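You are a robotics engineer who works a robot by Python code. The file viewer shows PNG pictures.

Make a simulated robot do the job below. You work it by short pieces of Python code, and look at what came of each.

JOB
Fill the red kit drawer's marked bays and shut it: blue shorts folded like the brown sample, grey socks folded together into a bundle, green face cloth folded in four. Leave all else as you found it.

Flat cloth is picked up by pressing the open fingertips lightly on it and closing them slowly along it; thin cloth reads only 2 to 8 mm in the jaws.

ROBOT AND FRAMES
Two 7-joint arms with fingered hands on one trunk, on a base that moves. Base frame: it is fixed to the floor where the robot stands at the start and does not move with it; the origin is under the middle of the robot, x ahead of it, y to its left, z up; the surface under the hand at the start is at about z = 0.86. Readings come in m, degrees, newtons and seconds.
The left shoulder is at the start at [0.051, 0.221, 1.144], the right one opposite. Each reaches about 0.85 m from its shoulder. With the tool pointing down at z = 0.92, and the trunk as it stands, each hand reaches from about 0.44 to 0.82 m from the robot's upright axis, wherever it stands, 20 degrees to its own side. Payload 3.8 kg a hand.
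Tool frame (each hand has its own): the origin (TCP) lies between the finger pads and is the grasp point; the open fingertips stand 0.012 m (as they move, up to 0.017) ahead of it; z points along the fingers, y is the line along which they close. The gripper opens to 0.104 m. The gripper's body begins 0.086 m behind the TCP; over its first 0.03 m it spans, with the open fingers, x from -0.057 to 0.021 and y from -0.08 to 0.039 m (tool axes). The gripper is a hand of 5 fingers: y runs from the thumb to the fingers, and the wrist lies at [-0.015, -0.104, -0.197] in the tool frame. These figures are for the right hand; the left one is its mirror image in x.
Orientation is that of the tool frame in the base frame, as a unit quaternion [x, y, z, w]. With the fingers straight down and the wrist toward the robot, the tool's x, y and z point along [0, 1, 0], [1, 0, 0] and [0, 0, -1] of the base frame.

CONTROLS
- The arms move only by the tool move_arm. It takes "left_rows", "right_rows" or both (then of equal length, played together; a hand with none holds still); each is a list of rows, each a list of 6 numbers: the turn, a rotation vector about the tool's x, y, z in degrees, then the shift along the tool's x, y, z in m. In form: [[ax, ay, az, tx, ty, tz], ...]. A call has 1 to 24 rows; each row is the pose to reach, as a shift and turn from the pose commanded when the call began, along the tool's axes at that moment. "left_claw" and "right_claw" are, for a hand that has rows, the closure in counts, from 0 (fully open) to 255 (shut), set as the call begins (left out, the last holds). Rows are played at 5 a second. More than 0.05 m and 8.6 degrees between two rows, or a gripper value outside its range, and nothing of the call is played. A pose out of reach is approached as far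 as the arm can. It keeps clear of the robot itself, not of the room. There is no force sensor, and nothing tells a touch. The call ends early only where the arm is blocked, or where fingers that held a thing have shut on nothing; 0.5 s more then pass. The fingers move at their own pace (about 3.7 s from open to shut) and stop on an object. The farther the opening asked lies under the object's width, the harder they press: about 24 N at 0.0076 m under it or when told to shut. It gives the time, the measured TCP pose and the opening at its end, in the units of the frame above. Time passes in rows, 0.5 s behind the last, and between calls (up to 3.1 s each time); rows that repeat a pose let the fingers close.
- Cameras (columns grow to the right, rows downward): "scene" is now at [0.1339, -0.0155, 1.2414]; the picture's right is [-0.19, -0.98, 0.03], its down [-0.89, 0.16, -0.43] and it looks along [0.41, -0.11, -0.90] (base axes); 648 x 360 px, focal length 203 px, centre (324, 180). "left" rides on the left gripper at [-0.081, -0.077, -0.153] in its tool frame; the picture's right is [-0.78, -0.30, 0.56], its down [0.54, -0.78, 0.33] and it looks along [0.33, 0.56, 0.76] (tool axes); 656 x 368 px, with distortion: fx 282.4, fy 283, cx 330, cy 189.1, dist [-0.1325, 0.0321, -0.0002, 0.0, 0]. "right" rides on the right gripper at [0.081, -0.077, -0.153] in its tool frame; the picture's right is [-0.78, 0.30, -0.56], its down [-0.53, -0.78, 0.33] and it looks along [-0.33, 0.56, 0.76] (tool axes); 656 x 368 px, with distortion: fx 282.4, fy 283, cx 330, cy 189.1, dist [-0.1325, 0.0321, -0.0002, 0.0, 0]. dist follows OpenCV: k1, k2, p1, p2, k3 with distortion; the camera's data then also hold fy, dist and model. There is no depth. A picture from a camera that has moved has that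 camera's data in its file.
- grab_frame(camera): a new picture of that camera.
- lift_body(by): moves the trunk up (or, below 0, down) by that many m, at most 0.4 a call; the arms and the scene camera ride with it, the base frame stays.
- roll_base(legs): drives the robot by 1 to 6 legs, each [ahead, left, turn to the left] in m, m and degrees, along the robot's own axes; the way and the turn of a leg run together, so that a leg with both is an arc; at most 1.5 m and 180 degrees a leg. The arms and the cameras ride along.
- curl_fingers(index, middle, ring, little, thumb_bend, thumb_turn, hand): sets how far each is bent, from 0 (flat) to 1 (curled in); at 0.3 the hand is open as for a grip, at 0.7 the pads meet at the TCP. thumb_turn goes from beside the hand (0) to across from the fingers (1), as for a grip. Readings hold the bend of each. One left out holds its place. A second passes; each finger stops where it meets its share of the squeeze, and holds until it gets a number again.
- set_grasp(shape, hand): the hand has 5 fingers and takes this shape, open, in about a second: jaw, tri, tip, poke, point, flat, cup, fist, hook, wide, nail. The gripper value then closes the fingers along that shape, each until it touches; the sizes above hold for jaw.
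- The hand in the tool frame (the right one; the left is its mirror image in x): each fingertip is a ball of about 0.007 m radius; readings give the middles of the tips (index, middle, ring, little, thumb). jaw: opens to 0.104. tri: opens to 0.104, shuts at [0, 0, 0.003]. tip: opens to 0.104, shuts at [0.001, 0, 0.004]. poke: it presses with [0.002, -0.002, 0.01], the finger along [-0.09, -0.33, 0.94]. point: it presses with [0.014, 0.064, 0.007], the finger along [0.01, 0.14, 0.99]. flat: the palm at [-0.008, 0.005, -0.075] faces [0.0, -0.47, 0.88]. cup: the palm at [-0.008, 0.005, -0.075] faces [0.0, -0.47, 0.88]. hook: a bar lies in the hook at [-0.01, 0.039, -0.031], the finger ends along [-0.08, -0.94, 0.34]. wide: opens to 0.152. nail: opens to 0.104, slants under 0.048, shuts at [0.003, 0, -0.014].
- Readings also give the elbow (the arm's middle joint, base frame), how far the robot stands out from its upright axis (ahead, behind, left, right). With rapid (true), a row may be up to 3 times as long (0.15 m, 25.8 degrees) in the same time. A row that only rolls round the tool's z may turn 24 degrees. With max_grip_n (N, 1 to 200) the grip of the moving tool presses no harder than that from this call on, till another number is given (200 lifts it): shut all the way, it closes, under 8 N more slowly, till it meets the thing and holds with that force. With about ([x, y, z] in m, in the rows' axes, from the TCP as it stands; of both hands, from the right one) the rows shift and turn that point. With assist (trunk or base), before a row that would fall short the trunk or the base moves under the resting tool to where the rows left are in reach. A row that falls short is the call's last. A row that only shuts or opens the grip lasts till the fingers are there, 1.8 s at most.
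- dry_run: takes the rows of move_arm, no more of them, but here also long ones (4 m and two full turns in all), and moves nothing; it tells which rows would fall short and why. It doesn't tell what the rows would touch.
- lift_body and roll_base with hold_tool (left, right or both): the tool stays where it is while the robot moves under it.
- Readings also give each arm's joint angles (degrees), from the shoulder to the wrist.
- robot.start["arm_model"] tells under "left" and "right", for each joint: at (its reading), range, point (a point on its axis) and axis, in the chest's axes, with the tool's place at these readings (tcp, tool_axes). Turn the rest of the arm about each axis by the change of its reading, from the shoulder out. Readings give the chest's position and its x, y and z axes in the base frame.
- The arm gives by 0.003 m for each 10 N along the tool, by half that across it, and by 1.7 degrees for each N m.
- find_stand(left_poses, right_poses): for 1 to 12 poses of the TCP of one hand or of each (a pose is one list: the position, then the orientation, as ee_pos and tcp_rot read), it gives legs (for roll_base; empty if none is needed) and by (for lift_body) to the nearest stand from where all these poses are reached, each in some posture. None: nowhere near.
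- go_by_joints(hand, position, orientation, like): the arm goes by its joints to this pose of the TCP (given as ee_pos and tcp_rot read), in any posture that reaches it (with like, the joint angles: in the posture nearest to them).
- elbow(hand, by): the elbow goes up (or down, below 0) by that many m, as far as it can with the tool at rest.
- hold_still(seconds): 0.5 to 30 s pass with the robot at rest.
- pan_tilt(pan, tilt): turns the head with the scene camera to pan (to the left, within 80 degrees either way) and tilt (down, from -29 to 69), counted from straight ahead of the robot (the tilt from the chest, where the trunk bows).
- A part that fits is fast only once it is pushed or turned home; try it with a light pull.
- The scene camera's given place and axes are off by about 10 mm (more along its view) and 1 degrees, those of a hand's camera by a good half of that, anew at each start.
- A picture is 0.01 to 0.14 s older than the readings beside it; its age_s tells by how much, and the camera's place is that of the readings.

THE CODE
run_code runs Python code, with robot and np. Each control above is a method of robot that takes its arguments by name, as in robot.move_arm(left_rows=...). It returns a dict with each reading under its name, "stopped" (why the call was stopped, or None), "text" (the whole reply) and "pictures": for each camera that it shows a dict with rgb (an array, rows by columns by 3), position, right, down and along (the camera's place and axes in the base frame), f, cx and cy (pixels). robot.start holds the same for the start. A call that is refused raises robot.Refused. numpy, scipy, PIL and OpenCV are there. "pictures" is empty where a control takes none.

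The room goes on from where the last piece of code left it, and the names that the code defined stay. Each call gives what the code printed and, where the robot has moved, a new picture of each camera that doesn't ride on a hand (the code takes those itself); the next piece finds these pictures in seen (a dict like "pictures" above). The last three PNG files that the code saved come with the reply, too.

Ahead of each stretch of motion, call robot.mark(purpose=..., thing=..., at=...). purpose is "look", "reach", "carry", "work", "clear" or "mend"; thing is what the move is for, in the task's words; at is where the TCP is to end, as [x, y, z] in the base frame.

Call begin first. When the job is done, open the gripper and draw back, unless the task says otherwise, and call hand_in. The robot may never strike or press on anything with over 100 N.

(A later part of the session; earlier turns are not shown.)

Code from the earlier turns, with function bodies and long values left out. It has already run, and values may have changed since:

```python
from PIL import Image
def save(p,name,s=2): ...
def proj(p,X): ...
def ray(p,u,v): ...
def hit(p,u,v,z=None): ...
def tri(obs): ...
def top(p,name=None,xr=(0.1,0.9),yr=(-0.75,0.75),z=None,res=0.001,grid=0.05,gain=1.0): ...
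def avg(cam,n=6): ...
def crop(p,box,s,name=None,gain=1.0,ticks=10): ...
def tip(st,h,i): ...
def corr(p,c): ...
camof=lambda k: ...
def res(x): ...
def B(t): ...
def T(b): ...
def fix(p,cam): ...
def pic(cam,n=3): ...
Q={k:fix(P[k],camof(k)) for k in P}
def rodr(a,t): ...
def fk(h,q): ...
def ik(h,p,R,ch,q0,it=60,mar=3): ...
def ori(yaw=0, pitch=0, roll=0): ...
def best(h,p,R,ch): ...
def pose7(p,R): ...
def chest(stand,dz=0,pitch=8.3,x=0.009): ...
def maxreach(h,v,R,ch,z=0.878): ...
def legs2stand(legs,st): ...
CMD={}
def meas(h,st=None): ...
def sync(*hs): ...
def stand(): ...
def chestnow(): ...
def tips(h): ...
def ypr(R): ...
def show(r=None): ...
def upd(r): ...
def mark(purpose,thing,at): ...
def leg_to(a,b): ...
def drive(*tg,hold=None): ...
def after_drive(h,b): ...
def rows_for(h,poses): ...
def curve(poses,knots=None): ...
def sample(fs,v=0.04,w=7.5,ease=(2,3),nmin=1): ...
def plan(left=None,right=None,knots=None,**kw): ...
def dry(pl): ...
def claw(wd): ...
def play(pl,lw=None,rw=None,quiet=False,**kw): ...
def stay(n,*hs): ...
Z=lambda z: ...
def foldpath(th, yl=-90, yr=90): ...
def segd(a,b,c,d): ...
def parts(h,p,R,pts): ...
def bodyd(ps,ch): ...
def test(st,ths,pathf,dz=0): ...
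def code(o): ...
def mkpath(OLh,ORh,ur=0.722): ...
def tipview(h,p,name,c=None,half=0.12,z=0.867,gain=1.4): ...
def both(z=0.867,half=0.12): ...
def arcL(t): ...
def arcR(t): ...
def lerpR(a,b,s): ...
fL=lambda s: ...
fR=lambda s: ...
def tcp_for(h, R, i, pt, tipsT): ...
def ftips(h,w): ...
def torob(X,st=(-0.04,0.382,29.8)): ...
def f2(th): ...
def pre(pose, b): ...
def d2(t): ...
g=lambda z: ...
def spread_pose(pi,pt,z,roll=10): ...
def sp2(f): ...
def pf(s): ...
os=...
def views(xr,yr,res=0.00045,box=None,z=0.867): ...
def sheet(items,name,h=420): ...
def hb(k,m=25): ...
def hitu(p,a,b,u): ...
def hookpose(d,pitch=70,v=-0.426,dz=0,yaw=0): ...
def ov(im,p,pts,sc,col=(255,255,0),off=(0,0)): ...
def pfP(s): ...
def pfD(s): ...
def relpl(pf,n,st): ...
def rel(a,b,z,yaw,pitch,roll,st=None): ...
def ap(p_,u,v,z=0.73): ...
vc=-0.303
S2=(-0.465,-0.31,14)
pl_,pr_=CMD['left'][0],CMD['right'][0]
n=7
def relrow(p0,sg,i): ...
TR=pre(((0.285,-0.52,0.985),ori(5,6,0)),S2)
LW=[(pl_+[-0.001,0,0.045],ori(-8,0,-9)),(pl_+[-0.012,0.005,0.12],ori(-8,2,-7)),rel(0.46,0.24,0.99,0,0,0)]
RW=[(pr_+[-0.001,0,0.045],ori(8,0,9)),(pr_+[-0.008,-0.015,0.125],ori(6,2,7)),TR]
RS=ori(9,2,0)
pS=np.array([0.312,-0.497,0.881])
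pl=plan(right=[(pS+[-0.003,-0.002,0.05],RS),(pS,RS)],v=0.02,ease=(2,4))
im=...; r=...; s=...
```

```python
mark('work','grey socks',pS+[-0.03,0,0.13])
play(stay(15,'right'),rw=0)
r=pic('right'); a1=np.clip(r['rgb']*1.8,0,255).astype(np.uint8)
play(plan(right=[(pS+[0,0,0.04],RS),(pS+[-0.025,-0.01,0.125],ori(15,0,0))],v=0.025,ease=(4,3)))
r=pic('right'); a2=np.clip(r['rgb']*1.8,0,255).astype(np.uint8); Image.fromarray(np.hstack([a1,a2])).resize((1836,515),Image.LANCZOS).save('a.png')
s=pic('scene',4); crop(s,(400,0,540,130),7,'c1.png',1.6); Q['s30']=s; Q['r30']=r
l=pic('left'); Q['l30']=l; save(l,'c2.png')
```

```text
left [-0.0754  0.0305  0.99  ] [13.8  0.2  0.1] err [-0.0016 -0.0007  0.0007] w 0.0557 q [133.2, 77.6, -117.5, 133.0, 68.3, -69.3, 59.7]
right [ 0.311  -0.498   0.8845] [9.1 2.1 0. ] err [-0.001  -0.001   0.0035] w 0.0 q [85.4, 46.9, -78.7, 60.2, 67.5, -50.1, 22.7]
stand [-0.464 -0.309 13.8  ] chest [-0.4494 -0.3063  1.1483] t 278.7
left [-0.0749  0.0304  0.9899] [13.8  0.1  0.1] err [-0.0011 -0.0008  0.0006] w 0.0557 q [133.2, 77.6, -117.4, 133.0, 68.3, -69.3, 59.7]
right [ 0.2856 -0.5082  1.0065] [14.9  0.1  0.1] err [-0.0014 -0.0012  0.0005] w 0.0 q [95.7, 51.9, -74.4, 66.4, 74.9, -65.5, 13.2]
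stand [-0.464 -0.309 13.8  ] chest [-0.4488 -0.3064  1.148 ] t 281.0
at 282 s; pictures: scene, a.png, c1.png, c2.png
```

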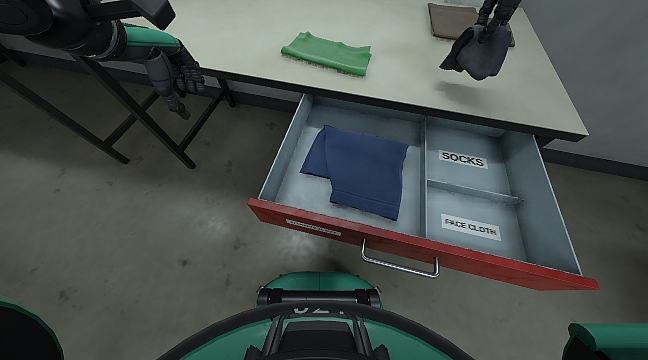

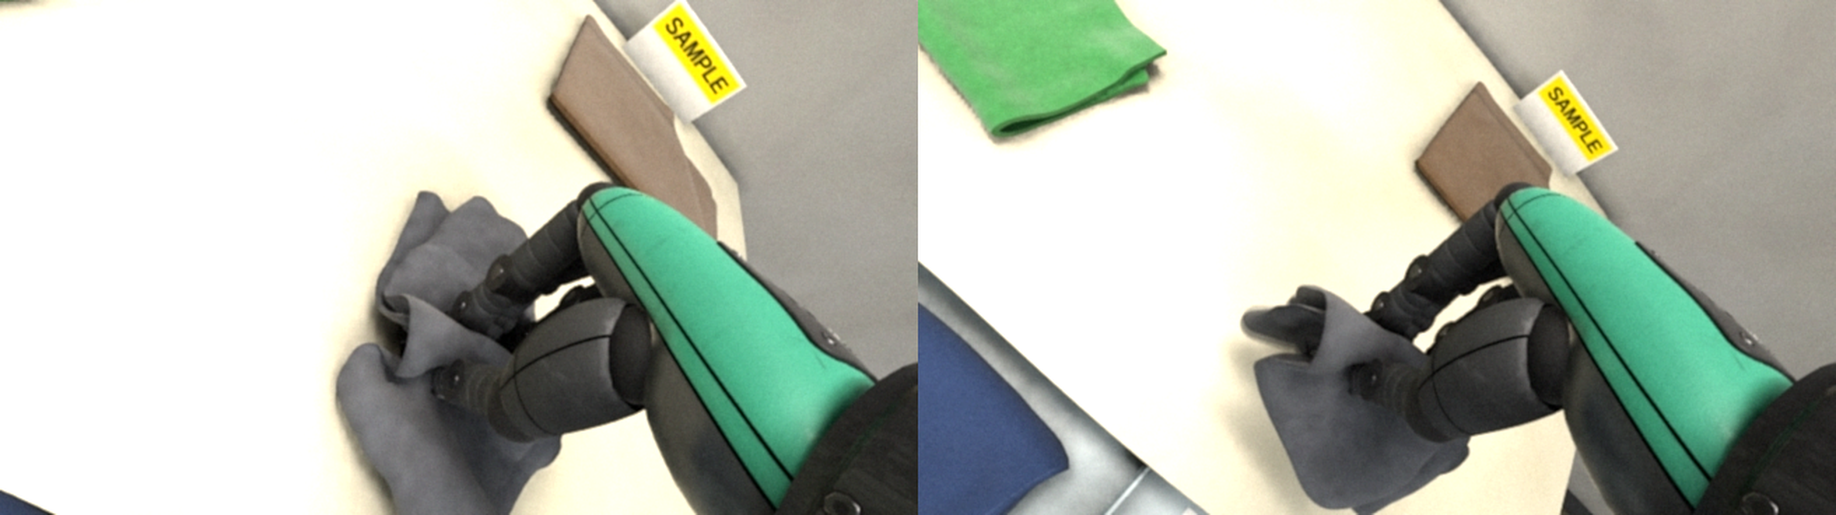

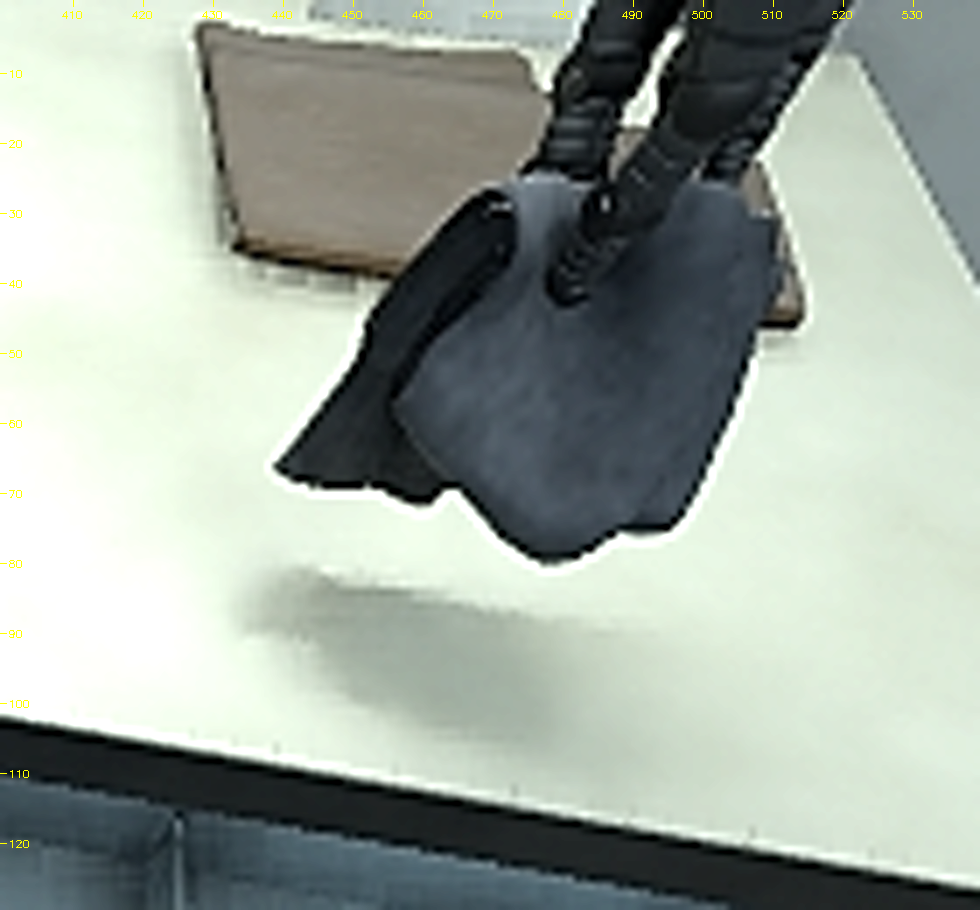

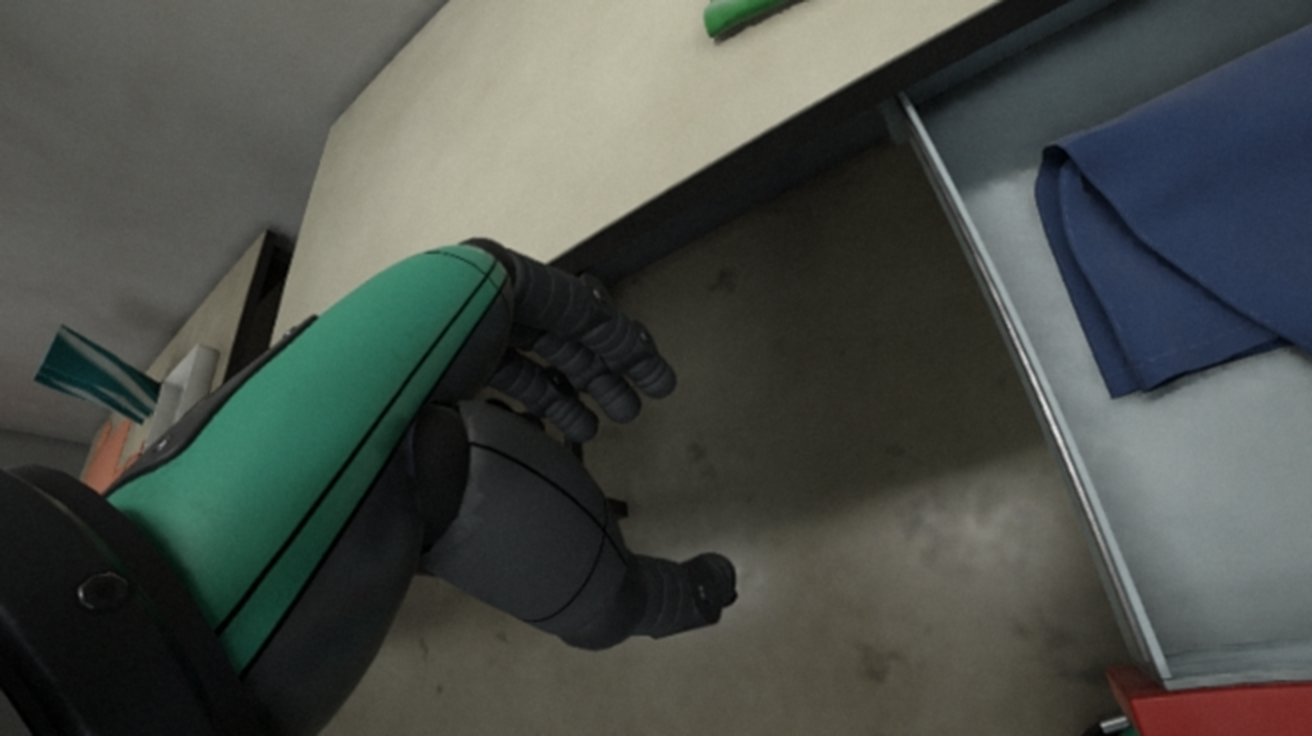

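```python
pl=plan(right=[((0.19,-0.59,1.0),ori(48,0,-4)),((0.118,-0.655,0.945),ori(78,0,-8)),((0.115,-0.668,0.85),ori(88,0,-10))],ease=(3,3))
if dry(pl):
    mark('carry','grey socks',(0.115,-0.668,0.85))
    play(pl)
r=pic('right'); a2=np.clip(r['rgb']*1.6,0,255).astype(np.uint8); Image.fromarray(a2).resize((1312,736),Image.LANCZOS).save('a.png')
s=pic('scene',4); crop(s,(410,70,570,220),6,'c1.png',1.6); Q['s31']=s; Q['r31']=r
```

```text
13 rows: every row is in reach
left [-0.0749  0.0303  0.99  ] [13.8  0.1  0.1] err [-0.0011 -0.0009  0.0007] w 0.0557 q [133.3, 77.6, -117.3, 133.0, 68.4, -69.4, 59.7]
right [ 0.1143 -0.6681  0.8496] [ 87.9   0.2 -10. ] err [-0.0007 -0.0001 -0.0004] w 0.0 q [69.1, 82.6, -72.7, 75.3, 128.3, -67.4, -97.6]
stand [-0.464 -0.309 13.8  ] chest [-0.4488 -0.3065  1.1473] t 284.6
at 286 s; pictures: scene, a.png, c1.png
```

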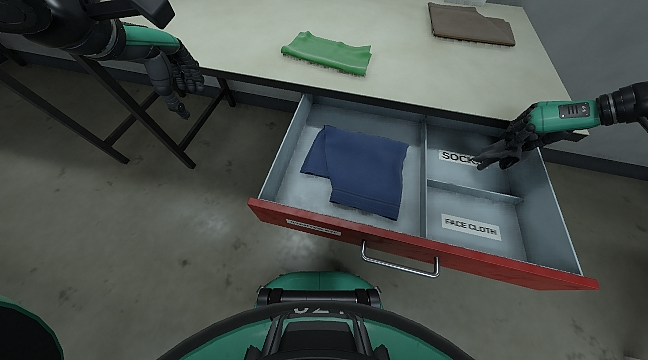

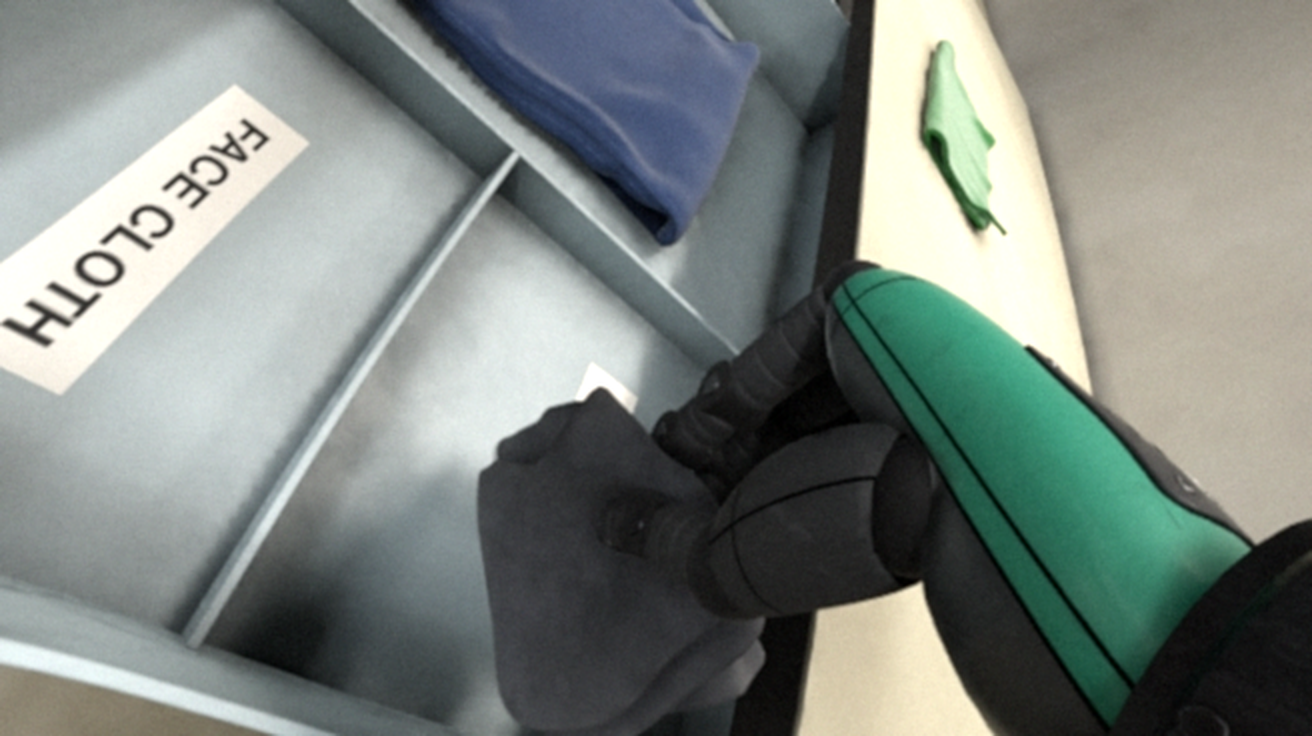

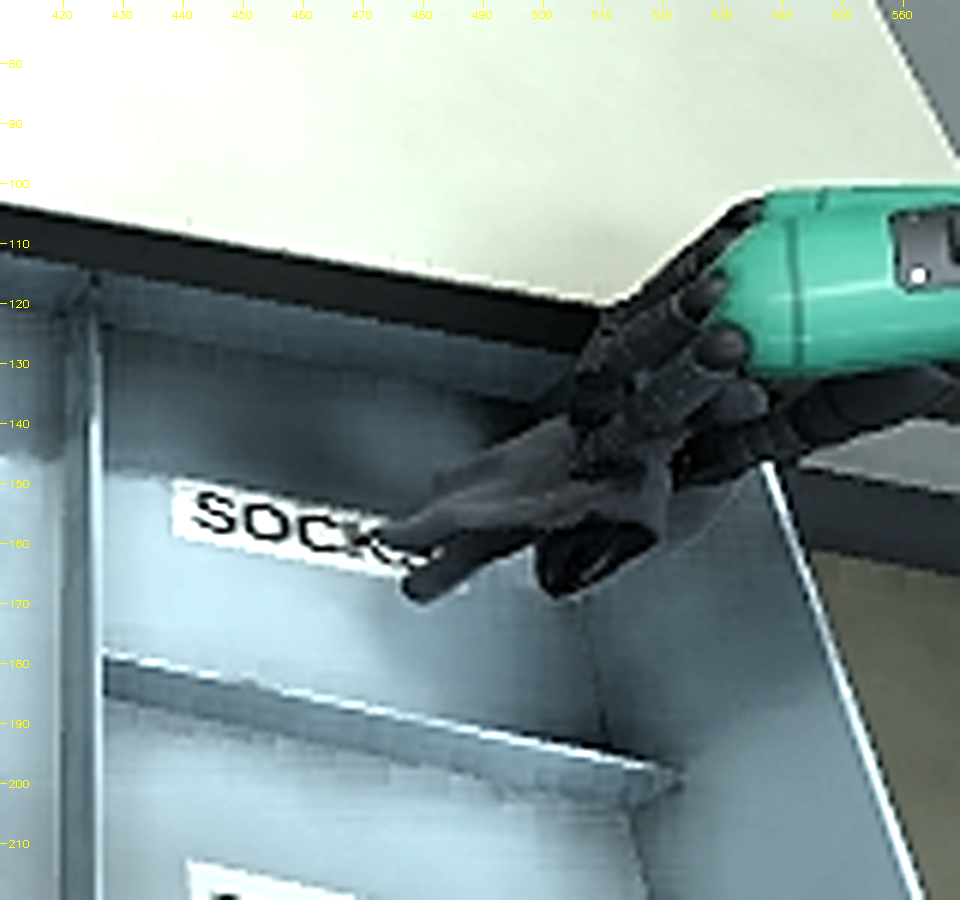

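```python
print(np.round(hitu(s,472,159,0.11),3),np.round(hitu(s,479,169,0.06),3),np.round(hitu(s,502,169,0.08),3))
W=[((0.115,-0.66,0.825),ori(88,-16,-10)),((0.115,-0.622,0.795),ori(88,-24,-10)),((0.115,-0.58,0.775),ori(88,-28,-10))]
pl=plan(right=W,v=0.018,w=5,ease=(2,3))
if dry(pl):
    mark('carry','grey socks',W[-1][0])
    play(pl)
r=pic('right'); a2=np.clip(r['rgb']*1.6,0,255).astype(np.uint8); Image.fromarray(a2).resize((1312,736),Image.LANCZOS).save('a.png')
s=pic('scene',4); crop(s,(400,70,560,220),6,'c1.png',1.6)
```

```text
[ 0.11  -0.616  0.778] [ 0.06  -0.614  0.801] [ 0.08  -0.679  0.796]
10 rows: every row is in reach
left [-0.075   0.0304  0.9899] [13.8  0.1  0.1] err [-0.0012 -0.0008  0.0006] w 0.0557 q [133.0, 77.5, -117.6, 133.0, 68.1, -69.1, 59.8]
right [ 0.1142 -0.5802  0.7757] [ 87.7 -28.  -10.1] err [-0.0008 -0.0002  0.0007] w 0.0 q [74.5, 69.0, -83.8, 90.1, 84.1, -61.9, -58.7]
stand [-0.464 -0.309 13.8  ] chest [-0.4492 -0.3063  1.1492] t 288.2
at 289 s; pictures: scene, a.png, c1.png
```

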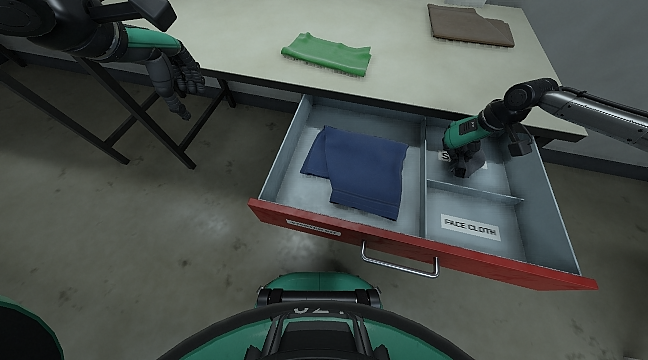

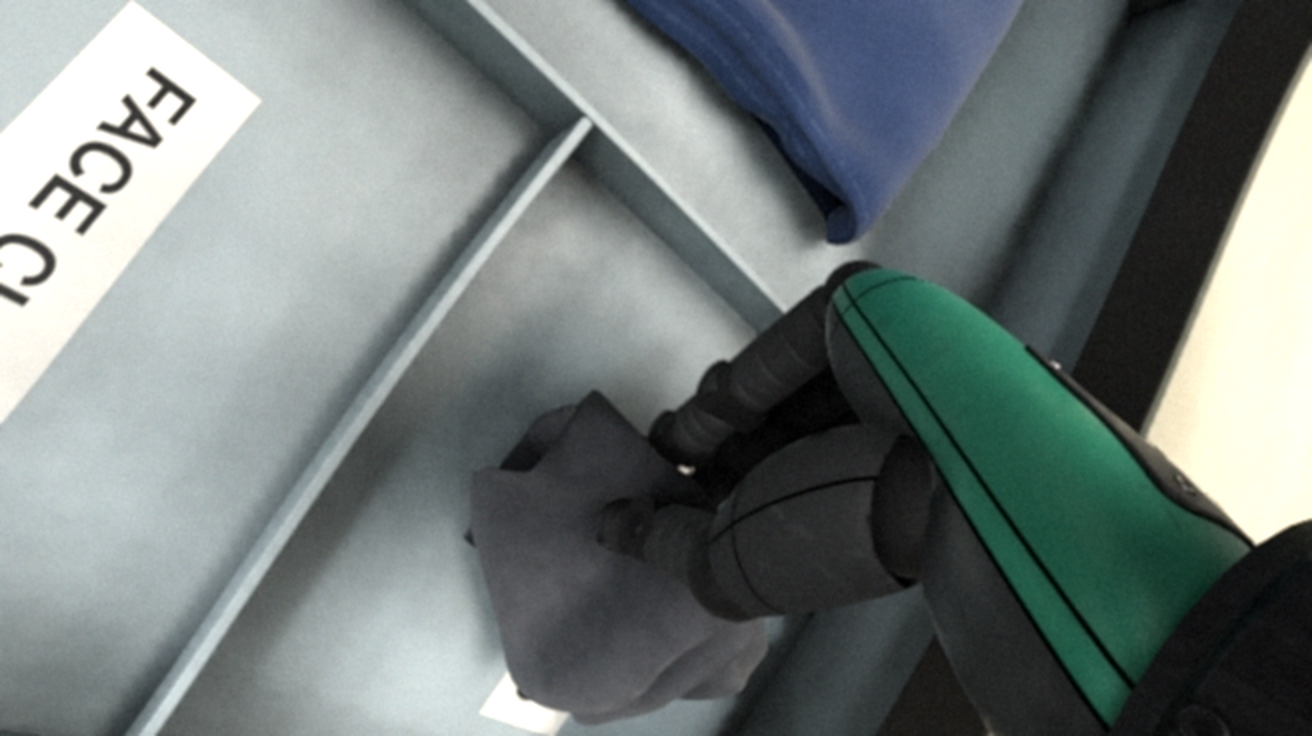

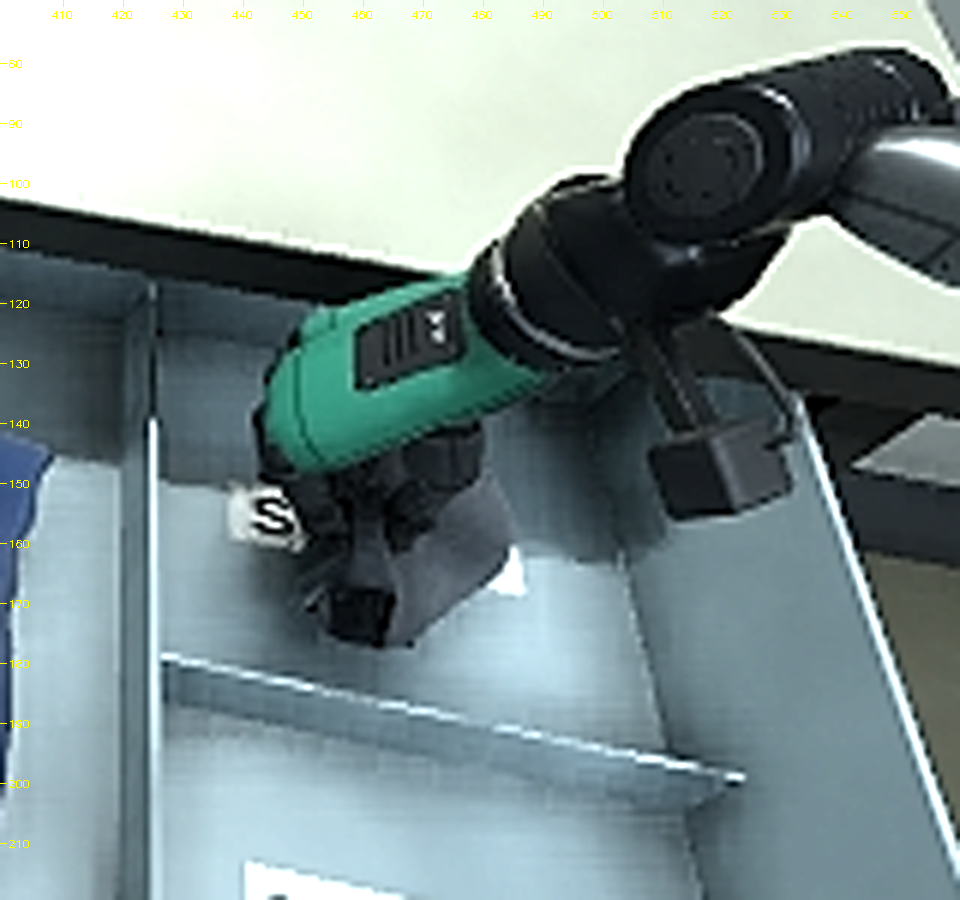

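```python
p,R=CMD['right']; zt=R.apply([0,0,1])
mark('clear','grey socks',(0.09,-0.52,0.93))
p1=p+[0,0.006,-0.008]
play({'right':[(p+(p1-p)*s_,R) for s_ in (0.3,0.6,0.85,1,1,1)]+[(p1-zt*0.004,R),(p1-zt*0.012,R)]},rw=0.05,quiet=True)
play(plan(right=[(p1-zt*0.05+[0,0.005,0],R),((0.10,-0.525,0.87),ori(88,-20,-8)),((0.09,-0.52,0.96),ori(86,-5,-3))],v=0.03,ease=(2,3)))
r=pic('right'); a2=np.clip(r['rgb']*1.6,0,255).astype(np.uint8); Image.fromarray(a2).resize((1312,736),Image.LANCZOS).save('a.png')
s=pic('scene',4); crop(s,(400,70,560,220),6,'c1.png',1.6); Q['s32']=s; Q['r32']=r
top(r,'c2.png',xr=(0.0,0.26),yr=(-0.76,-0.47),z=0.755,res=0.00035,grid=0.02,gain=1.7)
```

```text
left [-0.075   0.0304  0.9899] [13.8  0.1  0.1] err [-0.0012 -0.0008  0.0006] w 0.0557 q [133.2, 77.6, -117.5, 133.0, 68.3, -69.3, 59.7]
right [ 0.0891 -0.521   0.9606] [85.9 -4.9 -3. ] err [-0.0009 -0.001   0.0006] w 0.0507 q [85.1, 76.9, -70.7, 96.7, 112.2, -75.4, -56.0]
stand [-0.464 -0.309 13.8  ] chest [-0.4489 -0.3063  1.148 ] t 293.3
at 293 s; pictures: scene, a.png, c1.png, c2.png
```

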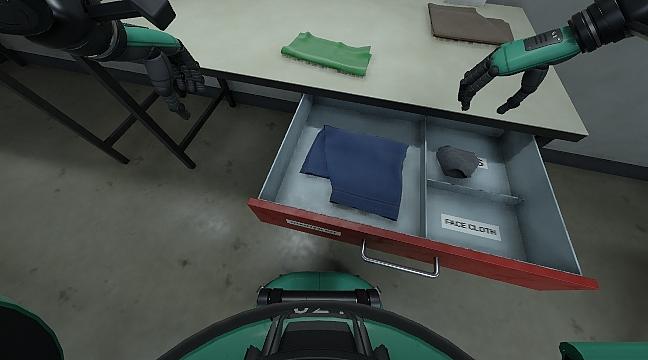

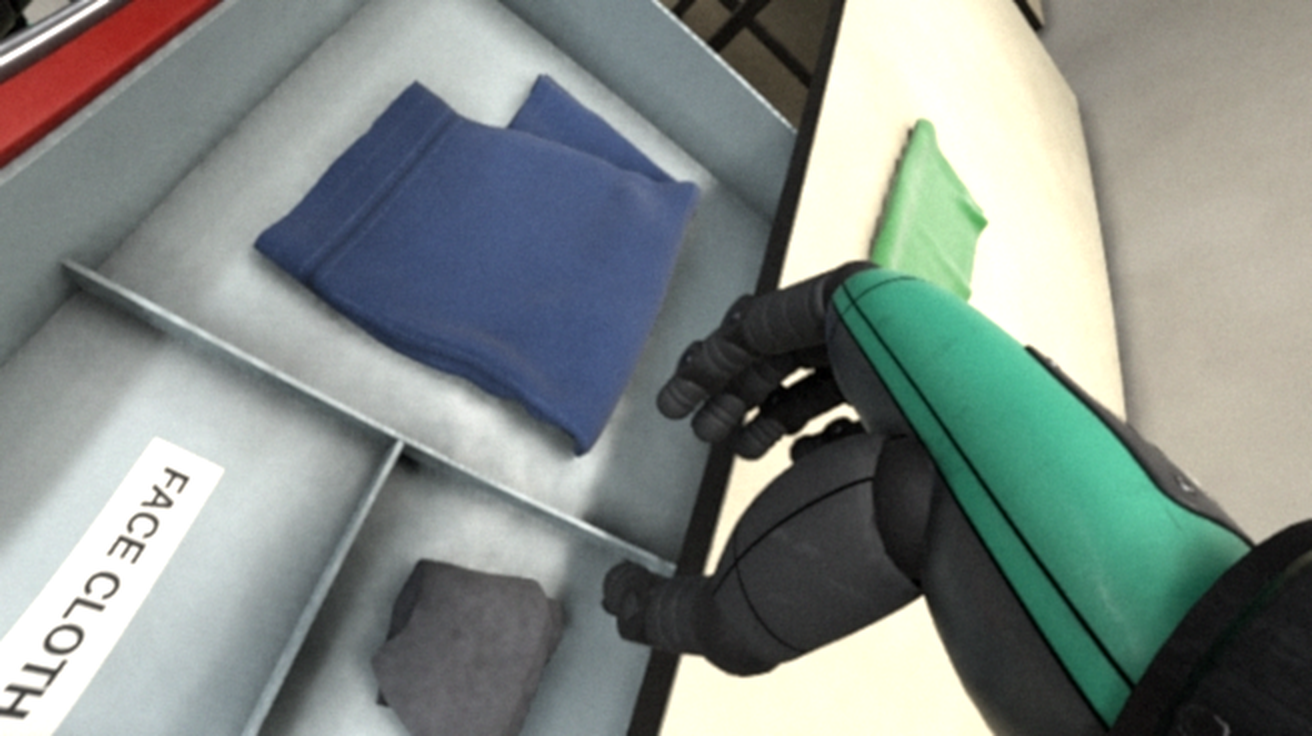

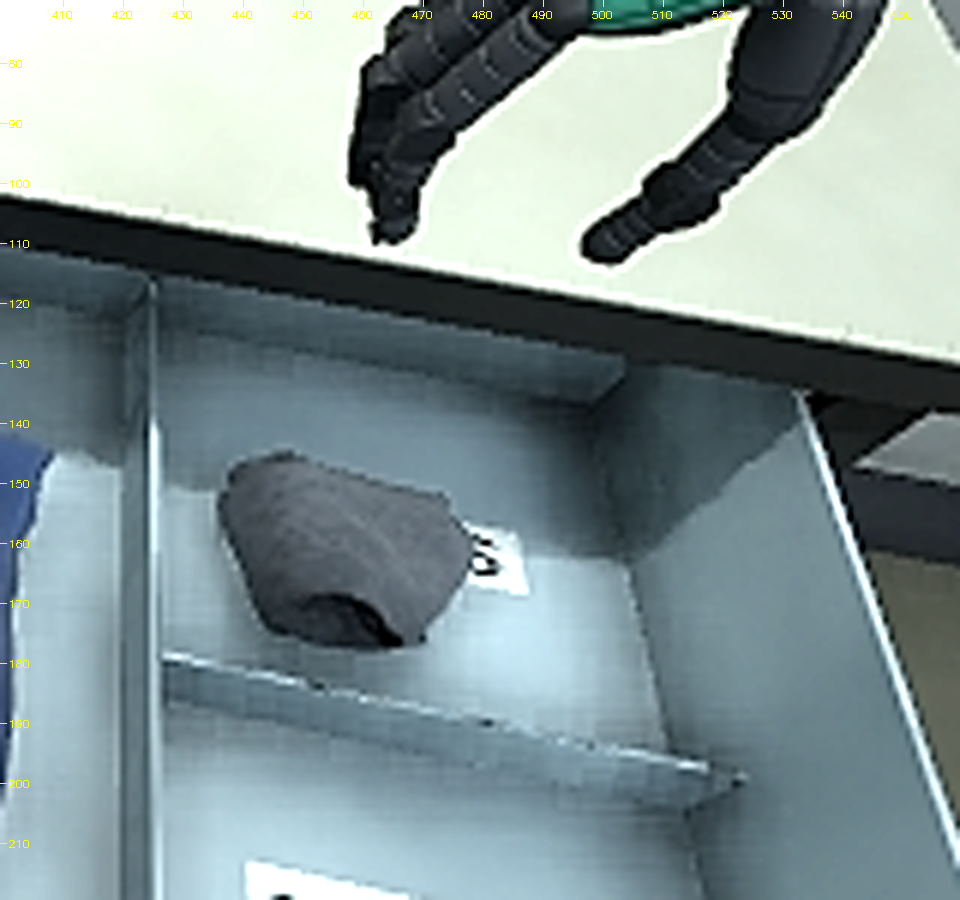

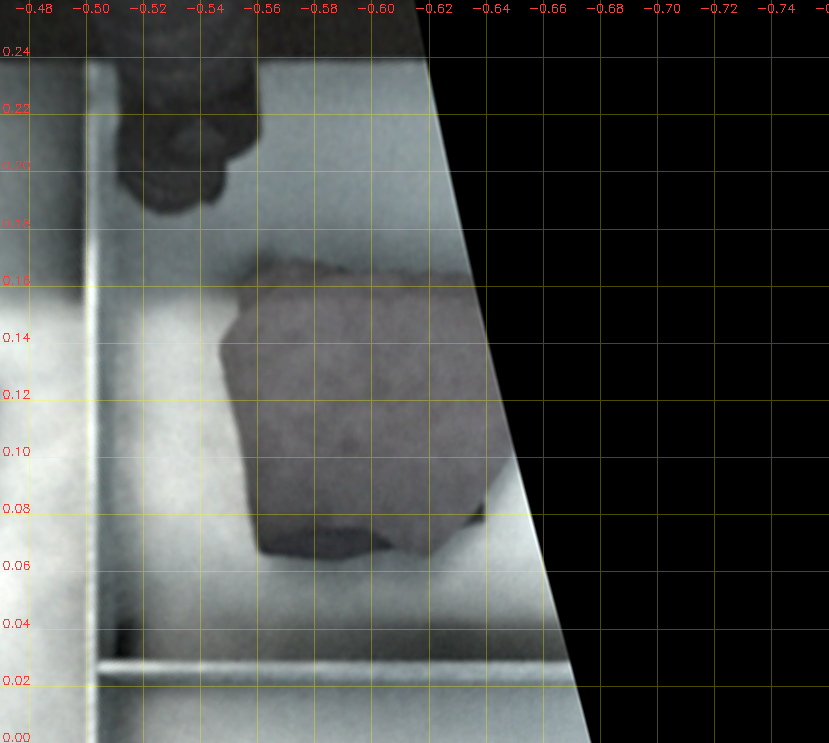

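```python
C=(-0.447,-0.13,35)
def pfC(i):
    P=[((0.352,-0.131,0.875),ori(80,0,-3)),((0.3,-0.2,1.03),ori(82,0,0)),((-0.07,-0.68,1.0),ori(90,0,0)),((-0.07,-0.68,0.86),ori(90,-10,0)),((-0.07,-0.555,0.76),ori(90,-25,0))][i]
    return rel(0.46,0.24,0.99,0,0,0,C),(np.array(P[0]),P[1])
for o in test(C,range(5),pfC): print(np.round(o[:5],3),np.round(o[6]))
pl=plan(right=[pre(pfC(i)[1],C) for i in range(5)]); 
if dry(pl):
    mark('reach','green face cloth',(0.34,-0.135,0.96))
    drive(C); upd(robot.pan_tilt(pan=-52,tilt=50)); sync()
    pl=plan(right=[((0.335,-0.15,0.975),ori(80,0,-4))])
    if dry(pl): play(pl)
    r=pic('right'); s=pic('scene',4); Q['r33']=r; Q['s33']=s
    top(r,'c1.png',xr=(0.22,0.5),yr=(-0.32,0.06),z=0.87,res=0.00032,grid=0.02,gain=1.4)
    top(s,'c2.png',xr=(0.22,0.5),yr=(-0.32,0.06),z=0.87,res=0.00032,grid=0.02,gain=1.4)
    save(r,'a.png')
```

```text
[0.    0.003 0.189 0.232 0.342] [ 85.  34. -32.  11.  74. -75. -79.]
[0.    0.    0.189 0.263 0.342] [ 79.  53. -27.  49.  81. -97. -58.]
[0.    0.    0.189 0.235 0.342] [  72.  136.  -90.   65.  145. -105. -126.]
[0.    0.    0.189 0.237 0.342] [  79.  135. -106.   76.  135.  -81. -128.]
[0.    0.    0.189 0.243 0.342] [  67.  132. -111.  111.  115.  -41.  -97.]
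36 rows: every row is in reach
left [-0.2068  0.3241  0.9903] [35.2  0.2  0.1] err [0. 0. 0.] w 0.0557 q [133.2, 77.6, -117.5, 133.0, 68.3, -69.3, 59.7]
right [ 0.1469 -0.1295  0.9607] [107.3  -4.9  -3. ] err [0. 0. 0.] w 0.0506 q [85.1, 76.8, -70.7, 96.8, 112.1, -75.4, -55.9]
stand [-0.441 -0.133 34.7  ] chest [-0.4322 -0.1264  1.1481] t 295.4
7 rows: every row is in reach
left [-0.2069  0.3247  0.9898] [35.2  0.1  0.1] err [ 0.0001  0.0001 -0.0001] w 0.0557 q [133.2, 77.6, -117.5, 133.0, 68.3, -69.3, 59.8]
right [ 0.3355 -0.1497  0.9756] [80.  -0.  -3.9] err [0.0005 0.0003 0.0006] w 0.0506 q [90.8, 55.3, -66.9, 46.5, 104.0, -75.4, -58.6]
stand [-0.441 -0.133 34.7  ] chest [-0.4322 -0.1251  1.1479] t 298.9
at 299 s; pictures: scene, c1.png, c2.png, a.png
```

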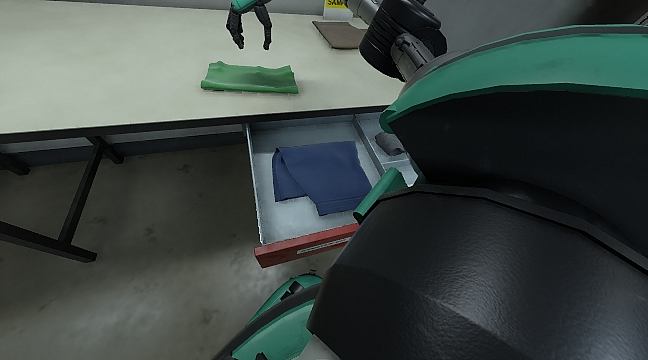

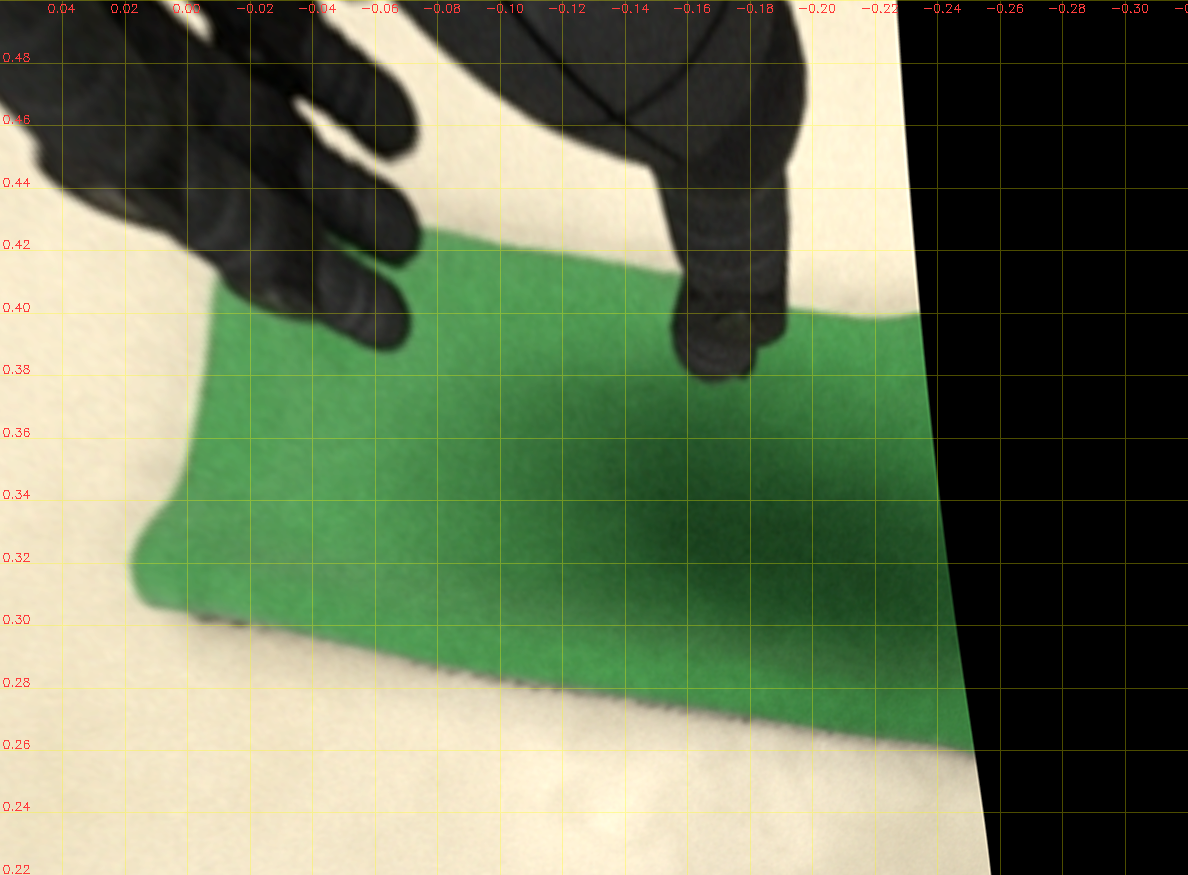

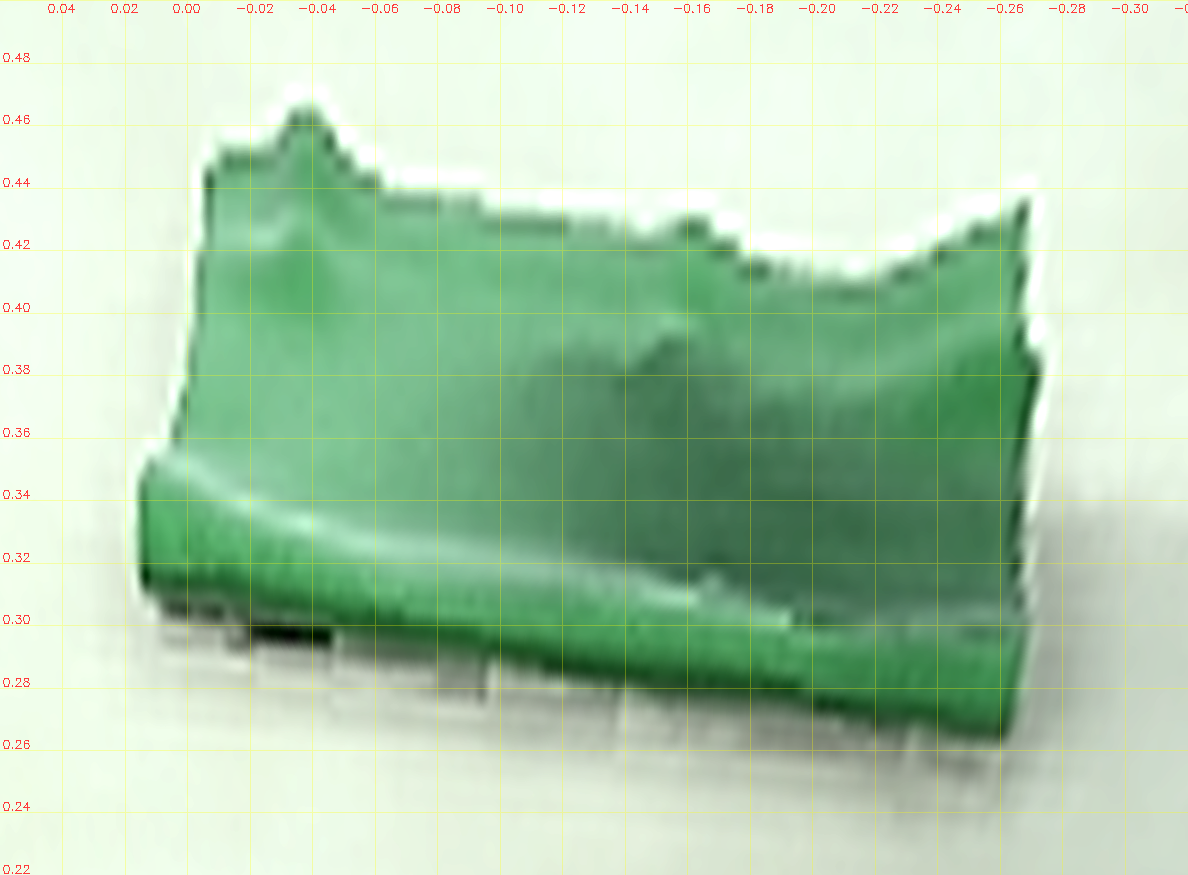

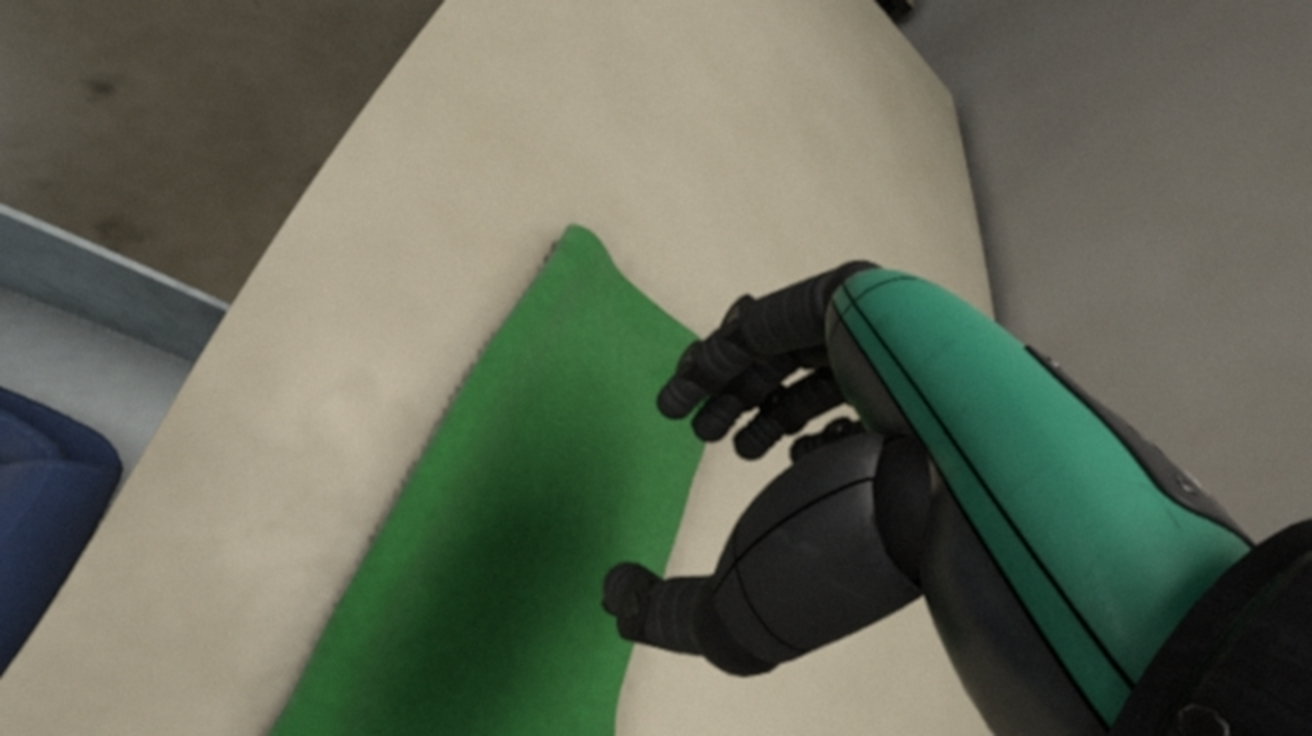

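```python
RC=ori(81,1.5,-2); pC=np.array([0.342,-0.1325,0.8742])
pl=plan(right=[(pC+[-0.001,-0.002,0.04],RC),(pC,RC)],v=0.02,ease=(2,4))
if dry(pl):
    mark('reach','green face cloth',pC)
    play(pl,rw=0.05)
    print(np.round(tips('right'),4))
    r=pic('right'); s=pic('scene',4)
    top(r,'c1.png',xr=(0.22,0.5),yr=(-0.32,0.06),z=0.87,res=0.00032,grid=0.02,gain=1.4)
    top(s,'c2.png',xr=(0.22,0.5),yr=(-0.32,0.06),z=0.87,res=0.00032,grid=0.02,gain=1.4)
    crop(Q['r30'],(60,0,200,110),7,'c3.png',1.5)
```

```text
8 rows: every row is in reach
left [-0.2075  0.3246  0.9899] [35.2  0.3 -0. ] err [-0.0005 -0.0001  0.    ] w 0.0557 q [133.2, 77.6, -117.5, 133.0, 68.3, -69.3, 59.7]
right [ 0.3421 -0.1324  0.8781] [80.8  1.5 -2. ] err [0.0001 0.0001 0.0039] w 0.0509 q [83.6, 47.1, -68.6, 32.5, 110.8, -69.0, -70.0]
stand [-0.441 -0.133 34.7  ] chest [-0.4332 -0.1252  1.1479] t 300.9
[[ 0.3413 -0.1004  0.8747]
 [ 0.3583 -0.1019  0.8753]
 [ 0.3737 -0.1036  0.8802]
 [ 0.3886 -0.1059  0.892 ]
 [ 0.3369 -0.1652  0.8745]]
at 301 s; pictures: scene, c1.png, c2.png, c3.png
```

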